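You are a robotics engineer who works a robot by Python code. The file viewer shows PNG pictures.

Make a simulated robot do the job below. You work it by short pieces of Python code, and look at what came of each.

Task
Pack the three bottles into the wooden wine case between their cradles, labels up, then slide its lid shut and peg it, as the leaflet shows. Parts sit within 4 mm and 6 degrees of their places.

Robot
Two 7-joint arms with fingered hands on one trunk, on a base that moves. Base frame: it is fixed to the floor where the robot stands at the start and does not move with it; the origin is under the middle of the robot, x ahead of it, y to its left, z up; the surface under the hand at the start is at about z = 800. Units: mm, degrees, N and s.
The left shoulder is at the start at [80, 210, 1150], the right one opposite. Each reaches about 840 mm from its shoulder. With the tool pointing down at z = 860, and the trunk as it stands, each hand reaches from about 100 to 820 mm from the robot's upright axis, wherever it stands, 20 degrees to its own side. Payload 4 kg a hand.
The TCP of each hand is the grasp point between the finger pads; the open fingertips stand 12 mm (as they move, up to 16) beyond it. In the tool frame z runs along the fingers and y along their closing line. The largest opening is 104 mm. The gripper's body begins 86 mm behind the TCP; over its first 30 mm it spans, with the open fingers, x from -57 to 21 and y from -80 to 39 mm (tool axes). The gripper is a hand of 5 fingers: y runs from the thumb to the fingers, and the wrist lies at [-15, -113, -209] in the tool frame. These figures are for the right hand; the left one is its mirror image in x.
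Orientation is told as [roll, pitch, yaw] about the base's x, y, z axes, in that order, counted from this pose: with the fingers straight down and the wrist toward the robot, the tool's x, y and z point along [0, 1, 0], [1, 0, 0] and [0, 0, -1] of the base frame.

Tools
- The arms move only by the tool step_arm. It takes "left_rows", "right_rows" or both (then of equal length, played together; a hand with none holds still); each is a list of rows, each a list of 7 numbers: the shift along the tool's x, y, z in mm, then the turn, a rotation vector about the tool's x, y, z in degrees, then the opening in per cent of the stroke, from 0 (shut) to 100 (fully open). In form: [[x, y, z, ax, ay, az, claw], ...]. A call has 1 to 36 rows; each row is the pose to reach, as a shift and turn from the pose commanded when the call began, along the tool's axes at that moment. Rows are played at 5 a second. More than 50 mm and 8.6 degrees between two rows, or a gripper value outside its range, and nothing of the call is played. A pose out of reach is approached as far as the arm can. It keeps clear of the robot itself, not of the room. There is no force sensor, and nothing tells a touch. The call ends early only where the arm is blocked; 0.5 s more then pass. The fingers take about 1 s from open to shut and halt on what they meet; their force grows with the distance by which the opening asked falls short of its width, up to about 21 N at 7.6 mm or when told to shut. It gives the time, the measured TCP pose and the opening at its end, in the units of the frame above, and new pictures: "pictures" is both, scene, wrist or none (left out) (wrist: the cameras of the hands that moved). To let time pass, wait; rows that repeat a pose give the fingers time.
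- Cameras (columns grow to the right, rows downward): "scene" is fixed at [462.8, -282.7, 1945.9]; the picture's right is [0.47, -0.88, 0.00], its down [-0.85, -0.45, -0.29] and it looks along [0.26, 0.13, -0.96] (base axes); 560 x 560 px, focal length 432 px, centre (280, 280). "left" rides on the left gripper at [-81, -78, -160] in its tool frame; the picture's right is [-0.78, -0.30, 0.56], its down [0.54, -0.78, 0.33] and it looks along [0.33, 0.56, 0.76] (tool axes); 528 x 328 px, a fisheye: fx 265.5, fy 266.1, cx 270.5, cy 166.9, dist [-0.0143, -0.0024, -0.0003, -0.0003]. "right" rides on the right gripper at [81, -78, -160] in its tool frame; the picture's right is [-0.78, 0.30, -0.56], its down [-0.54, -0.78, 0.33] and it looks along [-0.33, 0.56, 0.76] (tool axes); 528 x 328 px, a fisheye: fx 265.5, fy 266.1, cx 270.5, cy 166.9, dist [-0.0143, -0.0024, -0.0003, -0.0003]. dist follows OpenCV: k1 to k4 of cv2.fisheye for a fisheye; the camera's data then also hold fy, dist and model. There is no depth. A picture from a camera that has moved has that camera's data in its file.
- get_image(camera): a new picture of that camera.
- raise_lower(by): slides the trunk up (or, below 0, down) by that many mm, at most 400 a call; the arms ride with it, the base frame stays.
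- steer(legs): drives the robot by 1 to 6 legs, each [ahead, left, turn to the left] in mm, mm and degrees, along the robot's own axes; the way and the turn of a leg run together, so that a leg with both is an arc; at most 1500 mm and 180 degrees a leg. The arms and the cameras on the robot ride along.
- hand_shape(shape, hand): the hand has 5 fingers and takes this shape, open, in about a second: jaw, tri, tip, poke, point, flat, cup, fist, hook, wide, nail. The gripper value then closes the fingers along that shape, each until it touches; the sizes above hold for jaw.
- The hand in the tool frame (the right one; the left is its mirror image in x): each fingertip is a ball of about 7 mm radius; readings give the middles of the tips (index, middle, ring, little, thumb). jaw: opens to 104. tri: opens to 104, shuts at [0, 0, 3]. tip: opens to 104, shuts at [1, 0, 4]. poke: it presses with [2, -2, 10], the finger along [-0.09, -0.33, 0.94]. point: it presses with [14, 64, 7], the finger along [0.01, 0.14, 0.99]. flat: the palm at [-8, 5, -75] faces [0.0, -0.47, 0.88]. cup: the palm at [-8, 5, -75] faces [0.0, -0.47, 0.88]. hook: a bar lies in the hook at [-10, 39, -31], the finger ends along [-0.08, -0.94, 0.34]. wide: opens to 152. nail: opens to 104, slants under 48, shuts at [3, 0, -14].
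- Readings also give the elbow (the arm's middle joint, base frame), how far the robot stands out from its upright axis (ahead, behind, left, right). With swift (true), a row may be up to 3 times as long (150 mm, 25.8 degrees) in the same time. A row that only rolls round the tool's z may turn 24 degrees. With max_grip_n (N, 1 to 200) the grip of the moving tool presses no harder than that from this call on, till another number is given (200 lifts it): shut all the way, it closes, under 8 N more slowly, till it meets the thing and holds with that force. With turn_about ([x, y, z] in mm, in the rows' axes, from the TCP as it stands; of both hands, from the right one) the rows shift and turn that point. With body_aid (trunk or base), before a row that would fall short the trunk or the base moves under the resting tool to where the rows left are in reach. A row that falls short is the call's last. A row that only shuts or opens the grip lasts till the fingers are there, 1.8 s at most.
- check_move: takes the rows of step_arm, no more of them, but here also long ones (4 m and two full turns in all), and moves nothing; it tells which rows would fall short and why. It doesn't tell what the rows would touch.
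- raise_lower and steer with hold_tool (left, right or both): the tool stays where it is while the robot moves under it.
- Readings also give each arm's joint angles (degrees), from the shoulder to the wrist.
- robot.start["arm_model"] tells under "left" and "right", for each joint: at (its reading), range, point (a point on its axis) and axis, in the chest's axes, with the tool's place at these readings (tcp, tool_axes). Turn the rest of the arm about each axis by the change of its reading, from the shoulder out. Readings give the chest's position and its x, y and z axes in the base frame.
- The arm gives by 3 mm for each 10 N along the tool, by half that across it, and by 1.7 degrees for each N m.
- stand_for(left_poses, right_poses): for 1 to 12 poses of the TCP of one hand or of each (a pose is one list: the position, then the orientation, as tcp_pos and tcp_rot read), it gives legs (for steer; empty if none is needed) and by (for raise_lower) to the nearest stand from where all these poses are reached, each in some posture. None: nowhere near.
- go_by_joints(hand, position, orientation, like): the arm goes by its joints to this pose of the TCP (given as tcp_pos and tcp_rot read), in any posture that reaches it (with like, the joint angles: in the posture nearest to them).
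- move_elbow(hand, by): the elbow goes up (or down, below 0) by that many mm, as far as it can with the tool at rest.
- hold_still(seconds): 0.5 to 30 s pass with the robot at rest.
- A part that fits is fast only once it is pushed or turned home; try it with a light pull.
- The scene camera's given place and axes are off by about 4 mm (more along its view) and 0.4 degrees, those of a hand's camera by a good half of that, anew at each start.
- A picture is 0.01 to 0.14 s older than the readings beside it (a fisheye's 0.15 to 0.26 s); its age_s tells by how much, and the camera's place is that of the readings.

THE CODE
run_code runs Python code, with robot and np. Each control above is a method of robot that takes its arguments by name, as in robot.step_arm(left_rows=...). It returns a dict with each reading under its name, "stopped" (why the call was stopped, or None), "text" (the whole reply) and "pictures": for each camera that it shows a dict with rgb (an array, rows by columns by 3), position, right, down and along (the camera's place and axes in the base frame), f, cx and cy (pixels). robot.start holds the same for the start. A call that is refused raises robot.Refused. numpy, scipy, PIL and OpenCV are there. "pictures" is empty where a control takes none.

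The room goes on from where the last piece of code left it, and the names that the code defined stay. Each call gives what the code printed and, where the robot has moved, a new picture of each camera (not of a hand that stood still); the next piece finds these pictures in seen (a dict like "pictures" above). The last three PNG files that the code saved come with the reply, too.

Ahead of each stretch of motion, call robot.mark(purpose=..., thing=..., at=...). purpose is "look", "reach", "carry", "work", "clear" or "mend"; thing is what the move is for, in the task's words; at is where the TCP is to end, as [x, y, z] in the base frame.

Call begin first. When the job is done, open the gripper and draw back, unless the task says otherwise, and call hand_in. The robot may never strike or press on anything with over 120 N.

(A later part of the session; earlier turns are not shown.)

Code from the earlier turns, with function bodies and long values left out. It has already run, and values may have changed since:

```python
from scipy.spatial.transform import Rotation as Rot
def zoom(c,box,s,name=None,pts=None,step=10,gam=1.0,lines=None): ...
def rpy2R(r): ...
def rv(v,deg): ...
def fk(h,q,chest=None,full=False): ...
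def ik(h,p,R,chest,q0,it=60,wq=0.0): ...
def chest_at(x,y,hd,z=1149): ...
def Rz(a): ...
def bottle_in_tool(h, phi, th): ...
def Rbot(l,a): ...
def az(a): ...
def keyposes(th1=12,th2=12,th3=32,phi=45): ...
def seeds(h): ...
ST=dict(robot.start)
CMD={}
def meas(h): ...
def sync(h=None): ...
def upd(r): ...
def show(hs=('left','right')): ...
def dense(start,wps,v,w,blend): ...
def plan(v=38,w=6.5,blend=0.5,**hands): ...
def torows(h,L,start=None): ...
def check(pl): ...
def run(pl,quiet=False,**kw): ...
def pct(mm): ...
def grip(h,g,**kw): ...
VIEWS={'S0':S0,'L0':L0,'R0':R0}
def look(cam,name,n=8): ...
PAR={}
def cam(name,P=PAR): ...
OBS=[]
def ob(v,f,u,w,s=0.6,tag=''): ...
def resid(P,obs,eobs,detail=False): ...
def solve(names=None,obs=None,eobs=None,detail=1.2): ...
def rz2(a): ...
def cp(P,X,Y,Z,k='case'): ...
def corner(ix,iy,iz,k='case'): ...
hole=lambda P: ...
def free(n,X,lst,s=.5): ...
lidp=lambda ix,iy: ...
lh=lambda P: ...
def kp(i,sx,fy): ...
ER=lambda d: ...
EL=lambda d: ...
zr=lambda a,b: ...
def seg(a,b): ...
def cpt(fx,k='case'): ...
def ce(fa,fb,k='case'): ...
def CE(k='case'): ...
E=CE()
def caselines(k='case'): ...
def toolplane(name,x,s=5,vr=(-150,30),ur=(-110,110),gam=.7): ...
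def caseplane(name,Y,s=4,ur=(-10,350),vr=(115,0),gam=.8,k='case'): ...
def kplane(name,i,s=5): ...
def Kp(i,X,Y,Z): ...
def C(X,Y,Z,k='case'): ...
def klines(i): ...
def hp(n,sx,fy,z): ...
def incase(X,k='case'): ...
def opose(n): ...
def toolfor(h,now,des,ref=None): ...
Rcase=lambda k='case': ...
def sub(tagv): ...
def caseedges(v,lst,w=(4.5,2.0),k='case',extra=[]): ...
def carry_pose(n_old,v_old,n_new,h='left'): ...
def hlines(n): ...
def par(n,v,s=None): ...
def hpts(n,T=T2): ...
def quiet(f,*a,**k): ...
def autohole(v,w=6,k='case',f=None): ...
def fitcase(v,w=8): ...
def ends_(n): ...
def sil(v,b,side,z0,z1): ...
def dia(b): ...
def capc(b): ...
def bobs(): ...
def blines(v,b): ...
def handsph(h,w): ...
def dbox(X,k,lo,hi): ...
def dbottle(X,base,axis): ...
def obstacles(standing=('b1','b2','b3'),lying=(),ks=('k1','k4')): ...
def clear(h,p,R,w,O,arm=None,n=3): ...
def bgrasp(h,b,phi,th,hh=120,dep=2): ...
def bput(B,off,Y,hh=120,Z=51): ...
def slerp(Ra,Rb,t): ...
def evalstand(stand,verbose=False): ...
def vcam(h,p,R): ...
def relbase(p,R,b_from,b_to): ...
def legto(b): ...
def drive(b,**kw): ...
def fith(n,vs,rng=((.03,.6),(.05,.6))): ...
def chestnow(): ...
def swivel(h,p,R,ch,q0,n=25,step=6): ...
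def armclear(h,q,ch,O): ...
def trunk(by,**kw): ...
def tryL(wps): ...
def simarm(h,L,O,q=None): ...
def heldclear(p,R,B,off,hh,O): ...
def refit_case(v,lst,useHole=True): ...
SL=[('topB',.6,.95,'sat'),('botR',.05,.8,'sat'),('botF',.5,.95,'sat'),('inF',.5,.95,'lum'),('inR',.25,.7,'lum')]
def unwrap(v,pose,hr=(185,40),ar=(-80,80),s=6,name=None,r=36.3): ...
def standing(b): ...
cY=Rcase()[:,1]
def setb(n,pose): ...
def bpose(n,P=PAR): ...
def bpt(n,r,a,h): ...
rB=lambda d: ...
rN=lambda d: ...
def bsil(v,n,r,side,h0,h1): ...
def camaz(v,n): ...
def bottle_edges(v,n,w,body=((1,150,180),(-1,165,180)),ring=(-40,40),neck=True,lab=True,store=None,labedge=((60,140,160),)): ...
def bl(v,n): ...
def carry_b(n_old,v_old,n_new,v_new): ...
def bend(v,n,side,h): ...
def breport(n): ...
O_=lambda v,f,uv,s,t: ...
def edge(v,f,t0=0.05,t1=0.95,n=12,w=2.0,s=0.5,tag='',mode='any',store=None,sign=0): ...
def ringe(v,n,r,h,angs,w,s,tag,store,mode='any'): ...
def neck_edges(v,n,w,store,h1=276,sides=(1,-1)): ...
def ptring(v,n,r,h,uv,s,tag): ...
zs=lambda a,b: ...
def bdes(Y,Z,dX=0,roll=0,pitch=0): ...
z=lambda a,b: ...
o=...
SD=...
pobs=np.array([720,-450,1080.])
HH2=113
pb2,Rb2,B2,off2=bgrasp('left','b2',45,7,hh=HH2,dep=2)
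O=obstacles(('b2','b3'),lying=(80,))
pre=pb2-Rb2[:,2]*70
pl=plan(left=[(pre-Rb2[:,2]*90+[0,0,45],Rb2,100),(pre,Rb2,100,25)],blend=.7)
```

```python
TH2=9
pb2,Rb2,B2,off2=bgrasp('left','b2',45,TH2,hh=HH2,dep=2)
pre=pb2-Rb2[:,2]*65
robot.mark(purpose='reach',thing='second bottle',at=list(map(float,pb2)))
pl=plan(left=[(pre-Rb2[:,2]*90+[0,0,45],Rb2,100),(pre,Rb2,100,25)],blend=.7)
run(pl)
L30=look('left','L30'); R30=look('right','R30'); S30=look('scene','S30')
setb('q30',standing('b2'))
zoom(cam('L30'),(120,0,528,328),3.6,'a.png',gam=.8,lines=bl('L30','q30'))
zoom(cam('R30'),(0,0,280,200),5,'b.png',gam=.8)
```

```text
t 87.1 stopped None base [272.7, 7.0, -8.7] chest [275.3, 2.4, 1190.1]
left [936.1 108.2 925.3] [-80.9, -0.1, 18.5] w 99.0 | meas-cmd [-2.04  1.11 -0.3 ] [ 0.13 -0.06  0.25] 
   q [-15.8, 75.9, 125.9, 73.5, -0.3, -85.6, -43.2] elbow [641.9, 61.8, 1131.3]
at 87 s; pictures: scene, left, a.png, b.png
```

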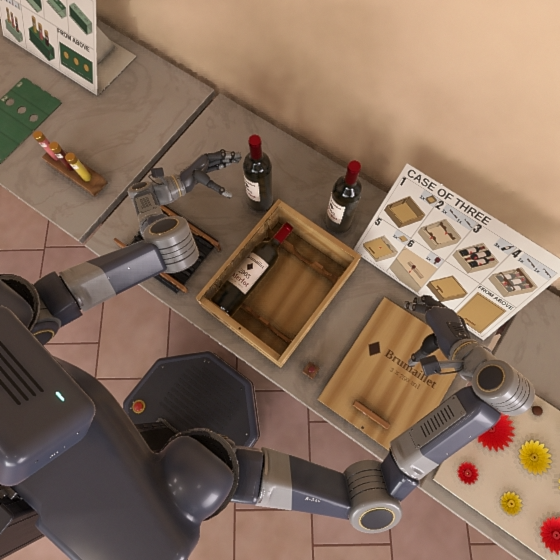

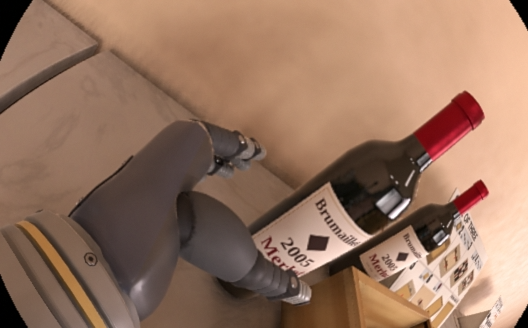

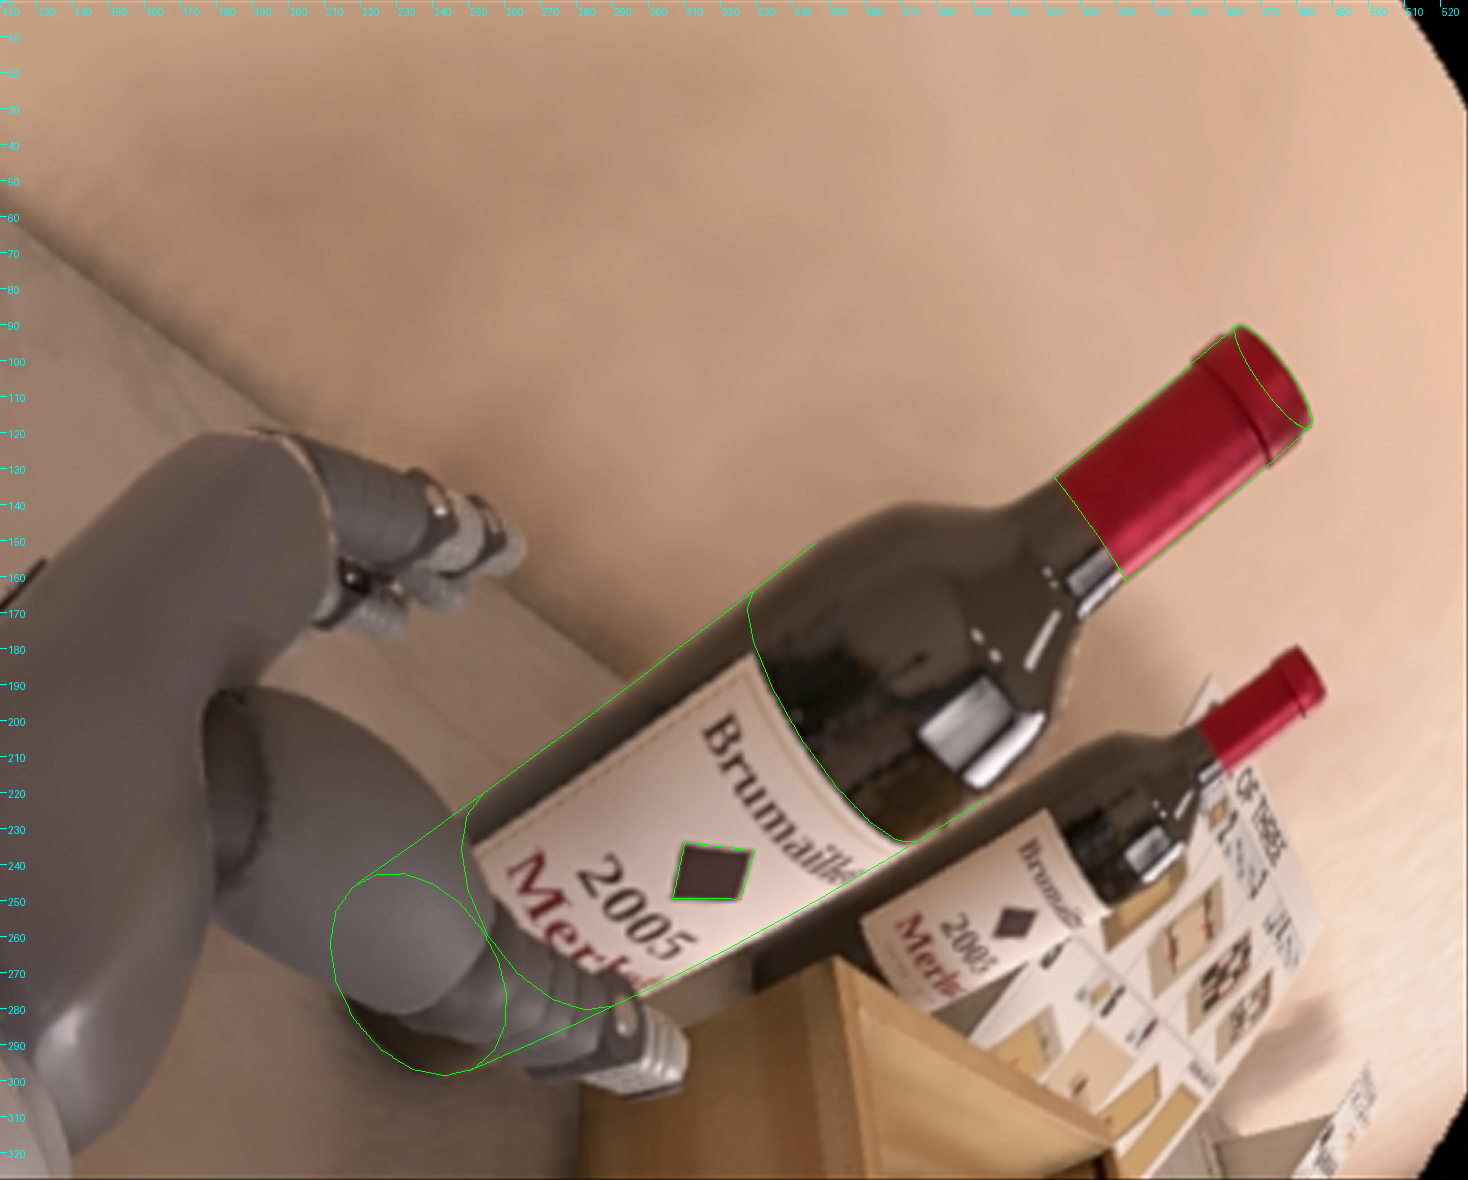

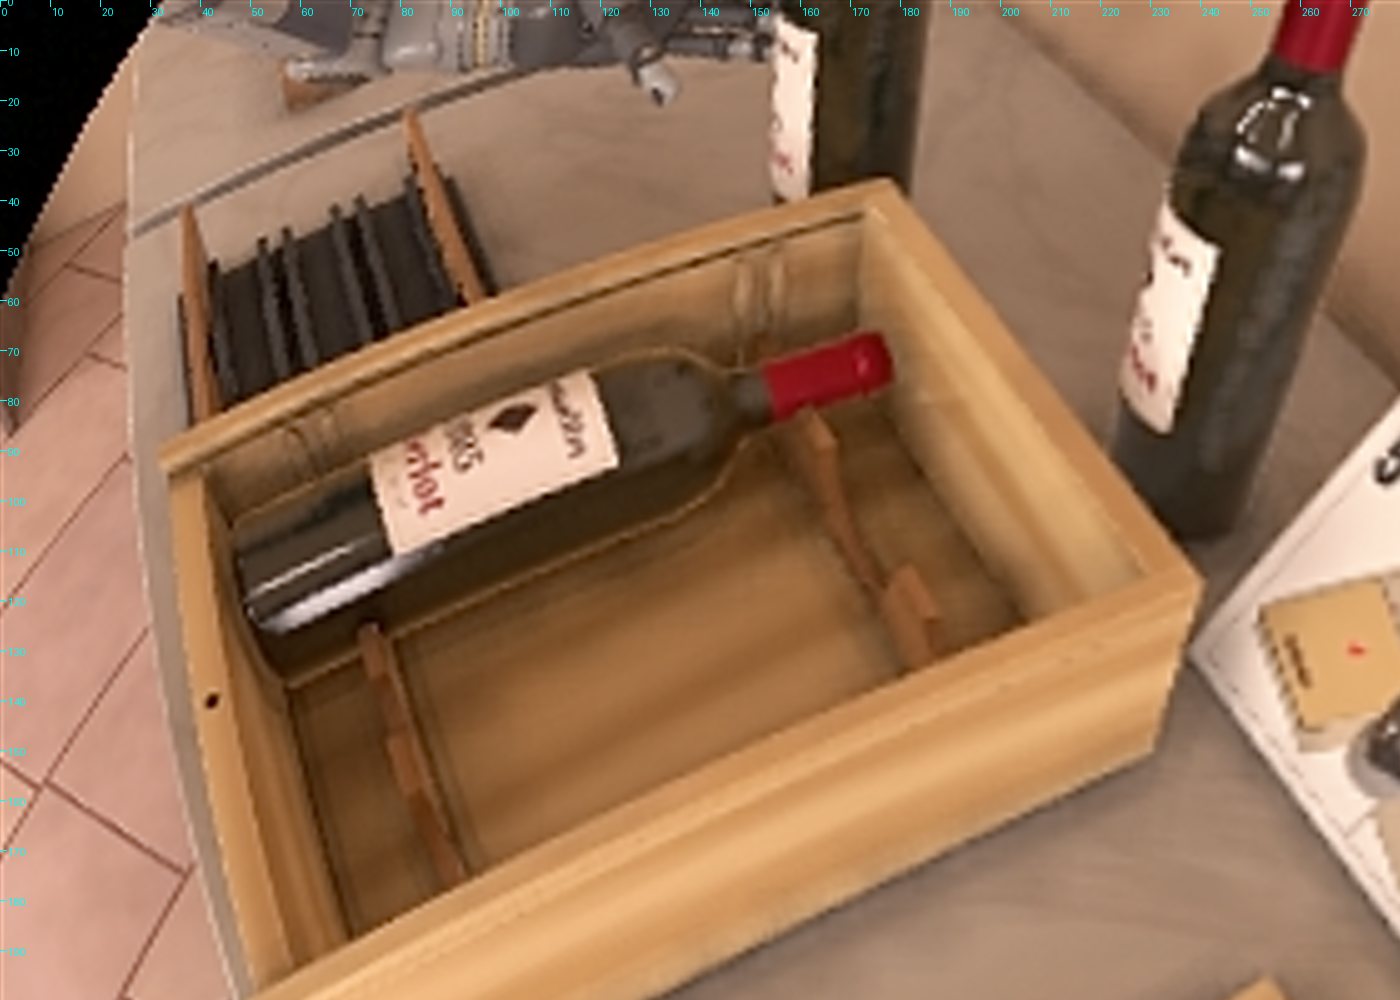

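```python
sync('left')
run(plan(left=[(pb2,Rb2,100,20)],blend=.5))
grip('left',0,max_grip_n=200); print(ST['left_fingertips'])
L31=look('left','L31',6); setb('q31',standing('b2'))
zoom(cam('L31'),(120,0,528,328),3.6,'a.png',gam=.8,lines=bl('L31','q31'))
```

```text
t 88.8 stopped None base [272.7, 7.0, -8.7] chest [274.6, 0.7, 1188.2]
left [959.3  45.1 915.8] [-80.9, 0.0, 18.5] w 99.0 | meas-cmd [ 1.05 -1.01  0.36] [0.09 0.03 0.25] 
   q [-22.7, 74.7, 125.6, 68.1, 5.0, -75.5, -43.3] elbow [622.4, 33.9, 1120.4]
t 90.7 stopped None base [272.7, 7.0, -8.7] chest [274.6, 0.6, 1188.2]
left [959.2  44.9 916. ] [-80.8, 0.0, 18.3] w 67.5 | meas-cmd [ 0.95 -1.21  0.56] [0.19 0.06 0.05] 
   q [-22.7, 74.7, 125.6, 68.1, 5.0, -75.5, -43.4] elbow [622.4, 33.9, 1120.4]
[[-6.0, 37.2, 4.3], [10.8, 39.5, 3.9], [27.6, 39.0, -0.4], [41.3, 37.3, -12.0], [-0.4, -42.3, 2.0]]
at 91 s; pictures: scene, left, a.png
```

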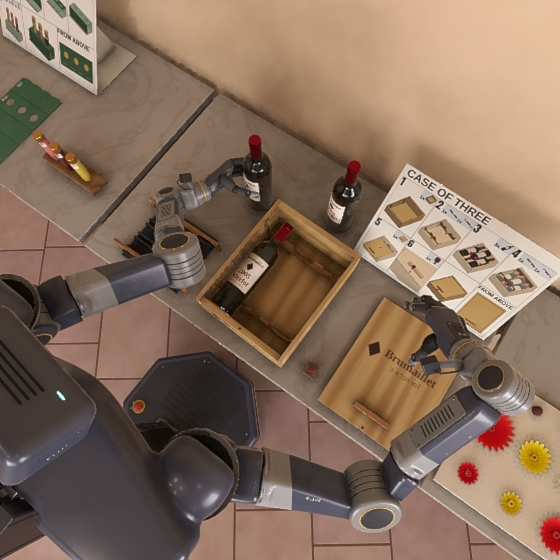

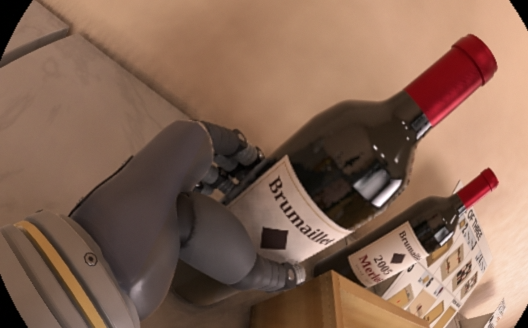

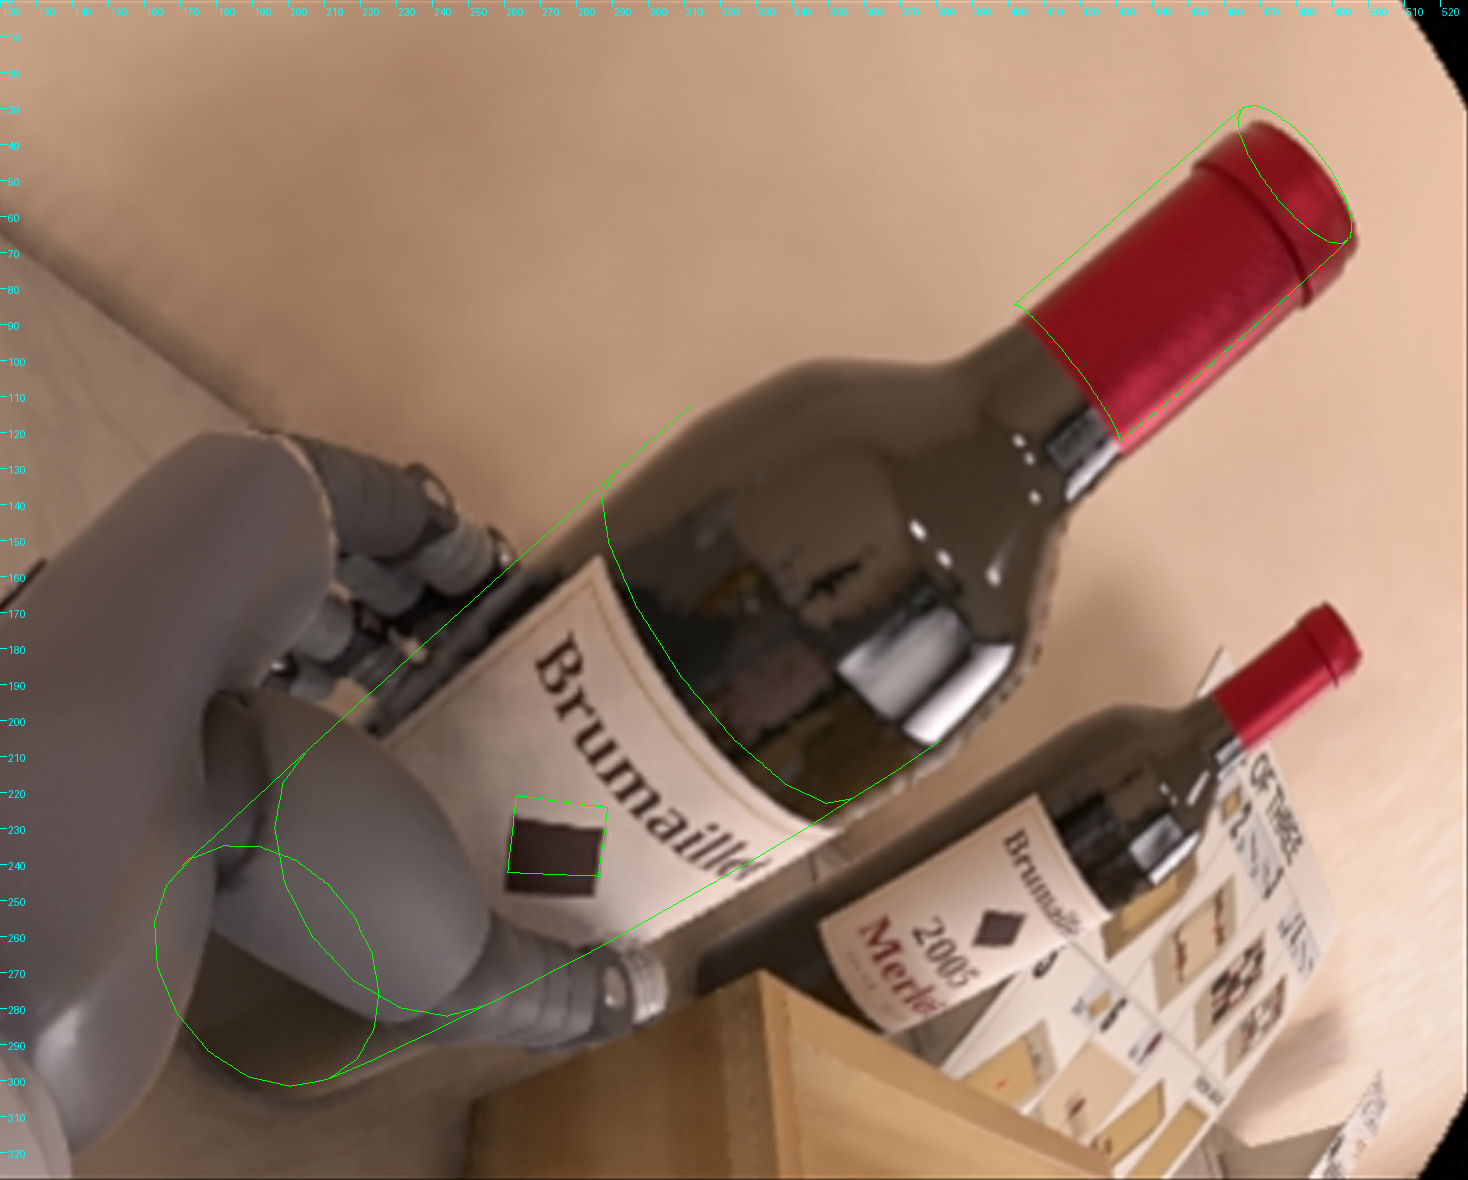

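```python
z=lambda a,b:np.array((120+a/3.6,b/3.6))
def fitb(v,n,pts,base=(),extra=lambda w:[],body=(),ws=(6,4,2),labedge=((-60,125,160),),ring=(-40,40)):
    F={'lc-':(-60,163.7),'lc+':(60,163.7),'dt':(0,139.5),'dl':(-16,127.5),'dr':(16,127.5),'db':(0,115.5),'d':(0,127.5),'lb-':(-60,64.5),'lb+':(60,64.5)}
    o=[O_(vv,bpt(n,rB,*F[k]),uv,.6,k) for vv,k,uv in pts]
    for w in ws:
        e=[]; neck_edges(v,n,w,e); bottle_edges(v,n,w,store=e,body=body,neck=False,labedge=labedge,ring=ring)
        e+=[ptring(v,n,35,2,p,1.2,'base') for p in base]; e+=extra(w)
        SD=quiet(solve,[n],o,e,detail=False)
    print('rms',np.sqrt(np.mean(resid(PAR,o,e)**2)),SD[n]); breport(n)
def intool(v,n):
    p,R=cam(v)['tool']; d=PAR.get('v_'+v,np.zeros(6)); p=p+d[:3]; R=Rot.from_rotvec(np.radians(d[3:])).as_matrix()@R
    b,Q=bpose(n); a=R.T@Q[:,2]; o=R.T@(b-p); l=R.T@Q[:,0]
    print('axis in tool',a,'pitch %.1f'%np.degrees(np.arcsin(-a[2])),'label',l)
    for t in VIEWS[v]['tips']:
        x=np.array(t)-o; h=x@a; r=x-h*a; nn=np.cross(a,[0,1,0])*np.sign(a[0]); print('   tip h %.1f  r %.1f depth %.1f'%(h,np.linalg.norm(r),r@nn))
fitb('L31','q31',[('L31','lc-',z(600,555)),('L31','dl',z(514,818)),('L31','dt',z(603,827)),('L31','dr',z(595,896)),('L31','db',z(504,891))],body=((-1,165,180),))
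intool('L31','q31'); intool('R22','q22'); intool('R26','q26')
zoom(cam('L31'),(120,0,528,328),3.6,'a.png',gam=.8,lines=bl('L31','q31'))
pp2,RR2=bput(B2,off2,-80,hh=HH2)
O=obstacles(('b3',),lying=(80,))
p,R,g=CMD['left']
wps=[(p+[0,0,30],R,0,14),(p+[-12,0,110],R,0,24),(np.array([860,-20,1085.]),slerp(R,RR2,.12)),(np.array([750,-120,1055.]),slerp(R,RR2,.5)),(np.array([712,-175,1005.]),slerp(R,RR2,.85)),(pp2+[0,0,103]+cY*8,RR2)]
pl=plan(left=wps,v=28,w=5,blend=.8); check(pl)
print([heldclear(p,R,B2,off2,HH2,O) for p,R,g in pl['left']])
q=simarm('left',[(p,R,70) for p,R,g in pl['left']]+[(pp2,RR2,70)],O)
```

```text
no edge L31 labtop
rms 0.8009033764133838 [0.51 0.35 0.13 0.18 0.32 0.64]
q31 base [348.56 207.58  -2.83] h120 [348.84 206.94 117.17] top [349.25 206.01 292.17] label roll 89.3
axis in tool [-0.99 -0.   -0.15] pitch 8.9 label [ 0.11 -0.71 -0.7 ]
   tip h 121.8  r 40.9 depth 5.2
   tip h 105.3  r 43.0 depth 2.2
   tip h 89.4  r 42.7 depth -4.7
   tip h 77.6  r 44.6 depth -18.2
   tip h 116.7  r 38.9 depth 2.0
axis in tool [ 0.96  0.   -0.29] pitch 16.8 label [-0.2  -0.71 -0.68]
   tip h 125.2  r 40.8 depth 0.2
   tip h 109.4  r 42.2 depth -5.2
   tip h 93.2  r 44.0 depth -14.3
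   tip h 83.7  r 48.9 depth -29.8
   tip h 119.0  r 40.1 depth -3.0
axis in tool [ 0.89 -0.01 -0.46] pitch 27.7 label [-0.34 -0.7  -0.63]
   tip h 125.6  r 38.6 depth 2.5
   tip h 112.5  r 40.3 depth -4.7
   tip h 98.8  r 40.7 depth -16.4
   tip h 91.8  r 47.1 depth -32.9
   tip h 121.7  r 42.0 depth -1.3
30 rows: every row is in reach
left fingertips at the last pose, as now bent (base frame): [[711.0, -175.0, 927.0], [695.0, -169.0, 928.0], [680.0, -162.0, 932.0], [669.0, -151.0, 944.0], [696.0, -228.0, 985.0]]
[(-19, 'table'), (-14, 'table'), (-3, 'table'), (14, 'table'), (34, 'table'), (33, 'wallL'), (31, 'wallL'), (28, 'wallB'), (23, 'wallL'), (24, 'wallL'), (31, 'wallL'), (38, 'wallL'), (41, 'wallL'), (43, 'wallL'), (48, 'wallL'), (57, 'wallL'), (61, 'lying80'), (66, 'lying80'), (72, 'lying80'), (76, 'lying80'), (73, 'wallF'), (67, 'wallF'), (62, 'wallF'), (58, 'wallF'), (53, 'wallF'), (47, 'wallF'), (37, 'wallF'), (29, 'wallF'), (26, 'wallF'), (25, 'wallF')]
0 [-25.  71. 120.  67.  10. -75. -39.] e0 elb [ 612.   27. 1100.] (34, 'k4') (34.1, 'k4', 44)
3 [-30.  68. 109.  73.  15. -75. -28.] e0 elb [ 591.   10. 1084.] (67, 'k4') (59.0, 'wallL', 20)
6 [-35.  72. 102.  84.  13. -77. -17.] e0 elb [ 576.  -13. 1097.] (121, 'wallL') (108.4, 'wallL', 20)
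9 [-49.  75.  96. 100.   3. -78.  -4.] e0 elb [ 523.  -57. 1115.] (150, 'wallL') (120.0, 'wallL', 15)
12 [-63.  80.  90. 111. -16. -75.   9.] e0 elb [ 456.  -89. 1137.] (190, 'wallL') (119.1, 'wallL', 15)
15 [-75.  85.  85. 112. -40. -72.  27.] e0 elb [ 396. -101. 1161.] (226, 'wallL') (106.7, 'wallL', 15)
18 [-82.  88.  81. 107. -60. -75.  46.] e0 elb [ 358. -102. 1176.] (256, 'wallL') (108.5, 'wallL', 16)
21 [-81.  90.  80.  97. -72. -83.  61.] e0 elb [ 366. -103. 1183.] (269, 'wallF') (105.9, 'lying80', 16)
24 [-76.  94.  86.  83. -82. -88.  73.] e0 elb [ 388. -102. 1207.] (273, 'wallF') (101.1, 'lying80', 16)
27 [-69.  96.  98.  69. -91. -90.  83.] e0 elb [ 426.  -97. 1223.] (237, 'b3') (78.4, 'wallR', 0)
30 [-66.  85. 106.  61. -85. -81.  86.] e0 elb [ 444.  -95. 1167.] (155, 'wallR') (3.9, 'floor', 0)
at 91 s; pictures: scene, a.png
```

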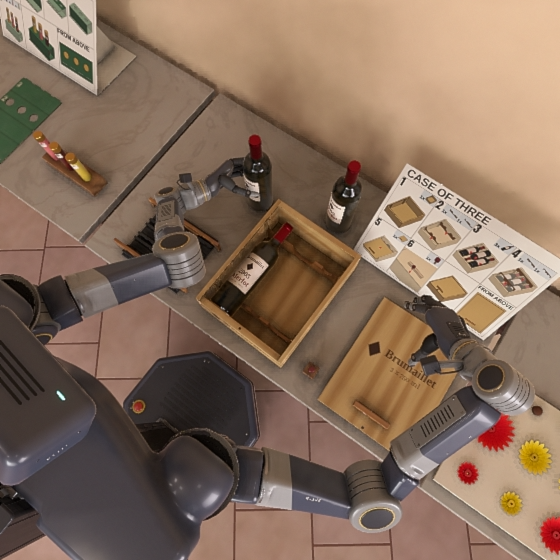

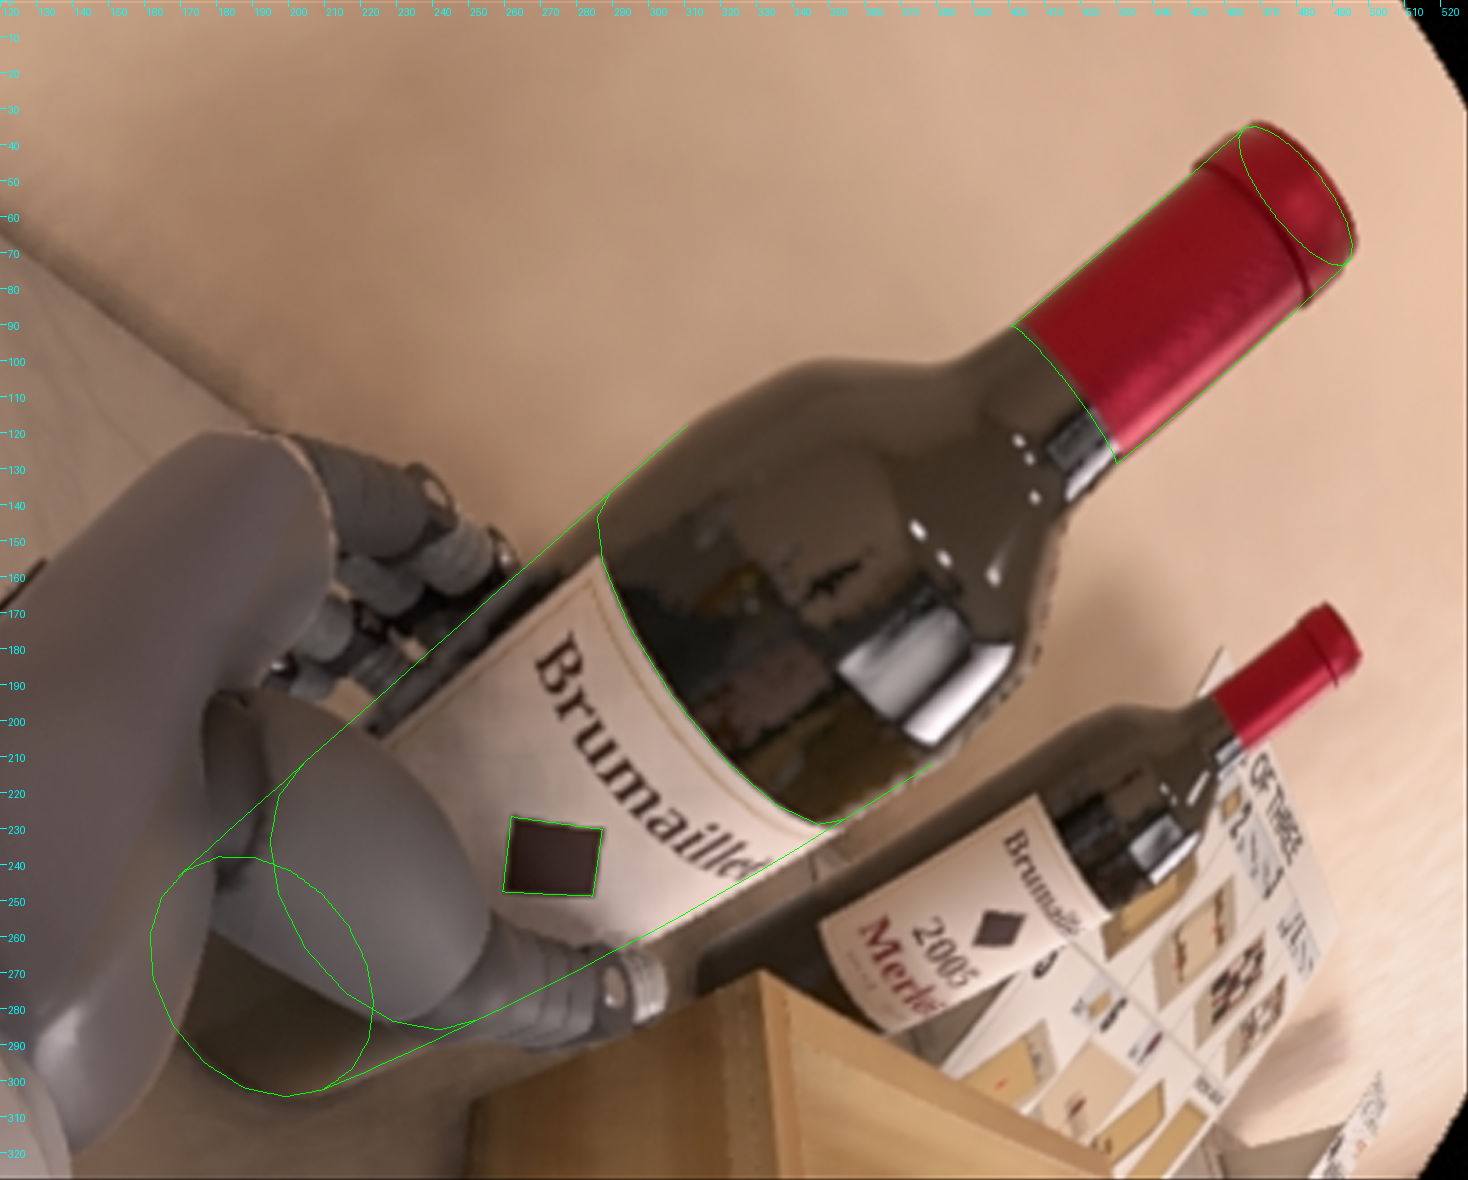

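```python
robot.mark(purpose='carry',thing='second bottle',at=list(map(float,pp2)))
run(pl); print(ST['left_fingertips'])
L32=look('left','L32'); R32=look('right','R32'); S32=look('scene','S32')
carry_b('q31','L31','q32','L32')
zoom(cam('L32'),(100,0,528,328),3.5,'a.png',gam=.8,pts=[bpt('q32',rB,a,h)(PAR) for a,h in[(-60,163.7),(0,139.5)]])
zoom(cam('R32'),(0,0,280,220),5,'b.png',gam=.8,lines=bl('R32','q32'))
```

```text
t 98.1 stopped None base [272.7, 7.0, -8.7] chest [275.1, 1.0, 1193.3]
left [ 702.4 -196.8  955.7] [8.8, 45.0, 80.4] w 64.4 | meas-cmd [ 0.54 -0.73 -1.09] [-0.02 -0.14 -0.18] 
   q [-67.6, 79.7, 75.6, 67.5, -66.6, -105.6, 87.4] elbow [432.5, -88.5, 1133.4]
[[-6.5, 39.1, 4.4], [10.8, 39.5, 3.9], [27.6, 39.0, -0.4], [42.3, 38.1, -11.6], [-1.7, -40.4, 2.8]]
at 98 s; pictures: scene, left, a.png, b.png
```

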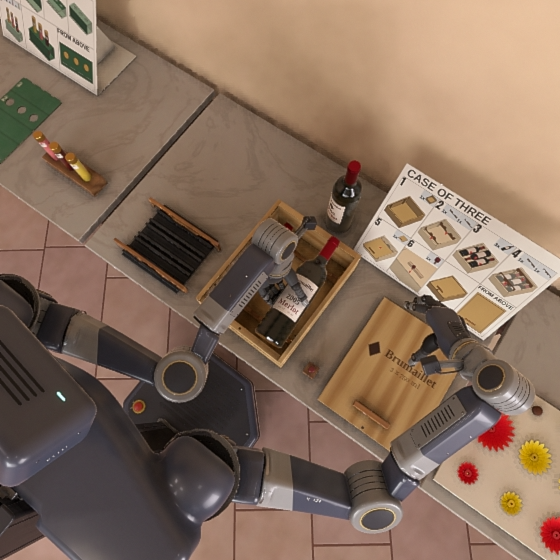

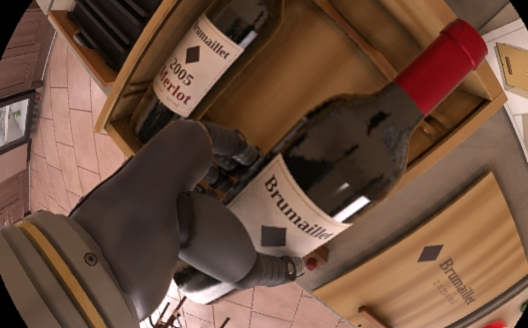

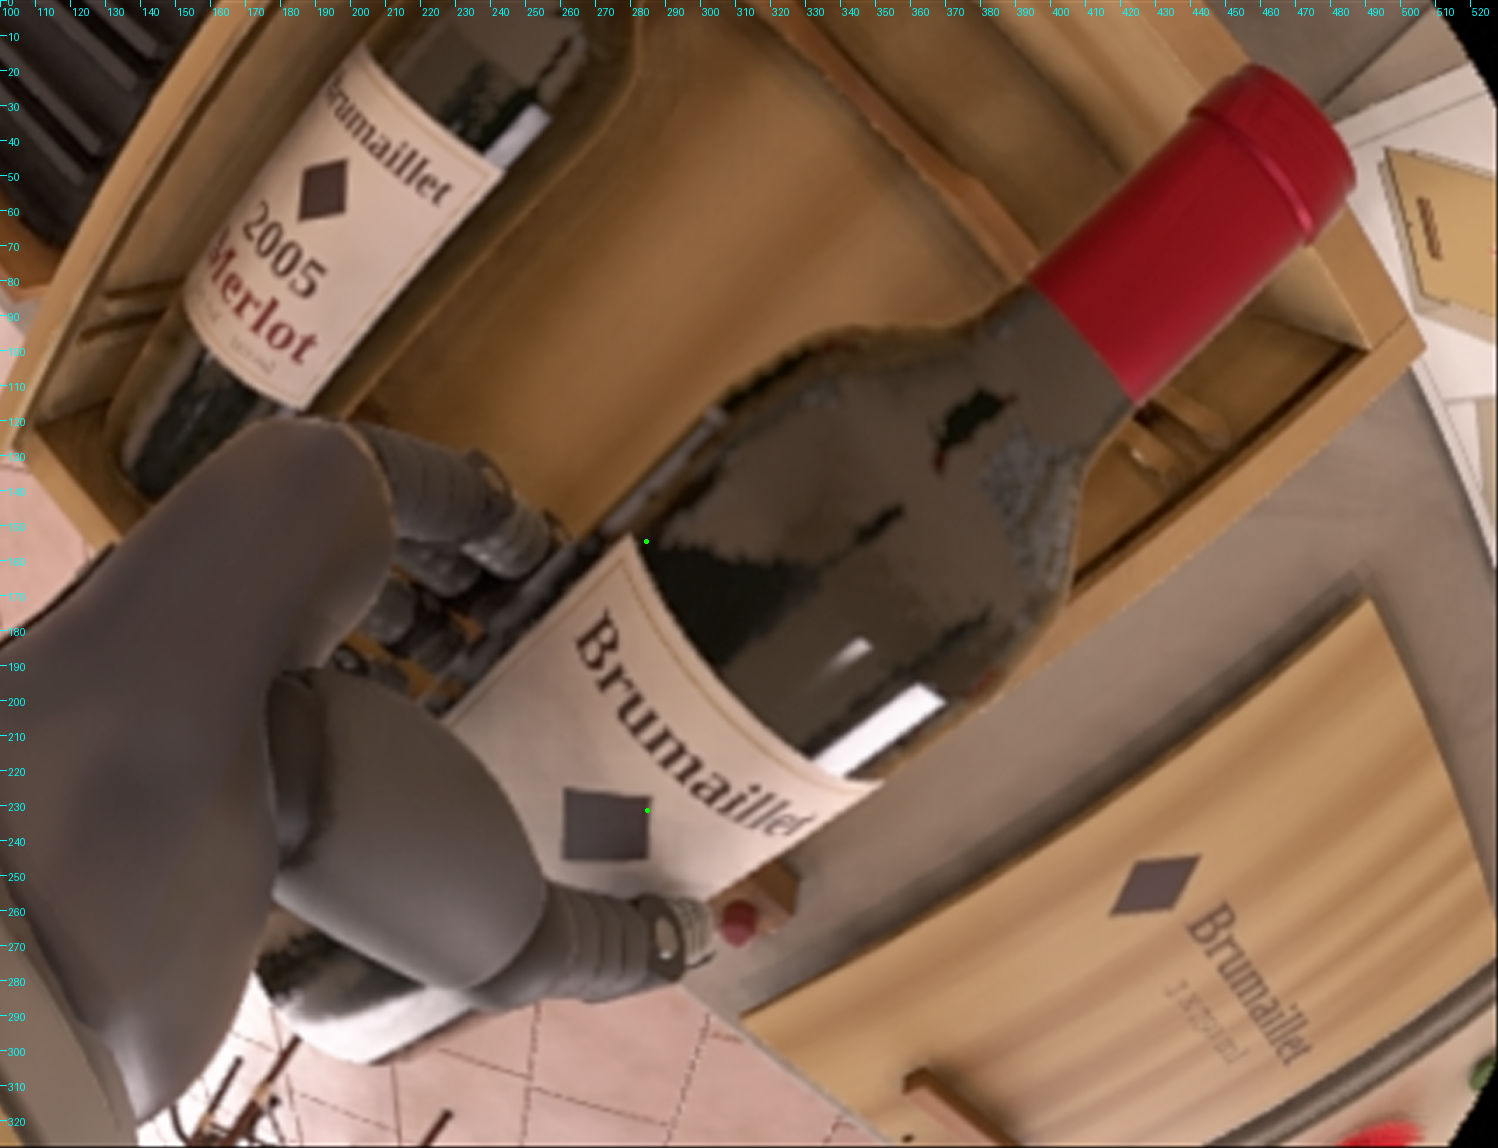

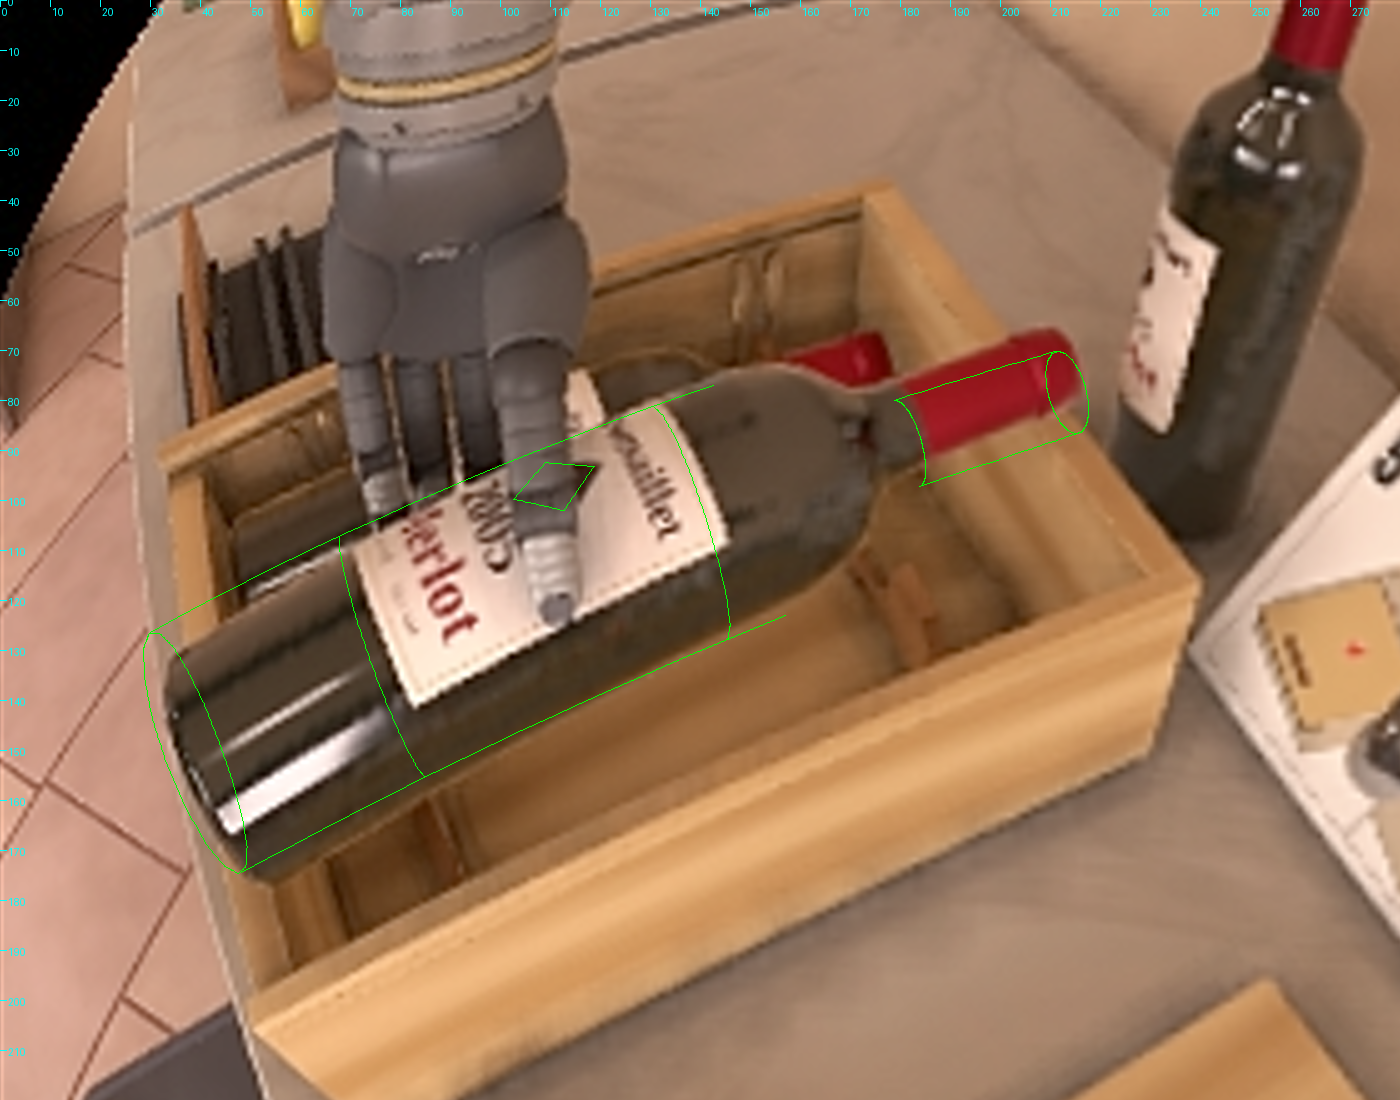

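```python
import inspect
zoom(cam('L32'),(100,0,528,328),3.5,'a.png',lines=bl('L32','q32')+caselines())
zoom(cam('R32'),(0,0,328,260),5,'b.png',lines=bl('R32','q32')+caselines())
print(E.keys() if hasattr(E,'keys') else E); print(CE.keys() if hasattr(CE,'keys') else CE)
print(PAR['bp'])
```

```text
dict_keys(['topL', 'topR', 'topB', 'botL', 'botR', 'botF', 'inL', 'inR', 'inF', 'topF'])
<function CE at 0x7f691a35d1c0>
[ 36.34  14.22 237.91 163.76 295.  ]
at 98 s; pictures: a.png, b.png
```

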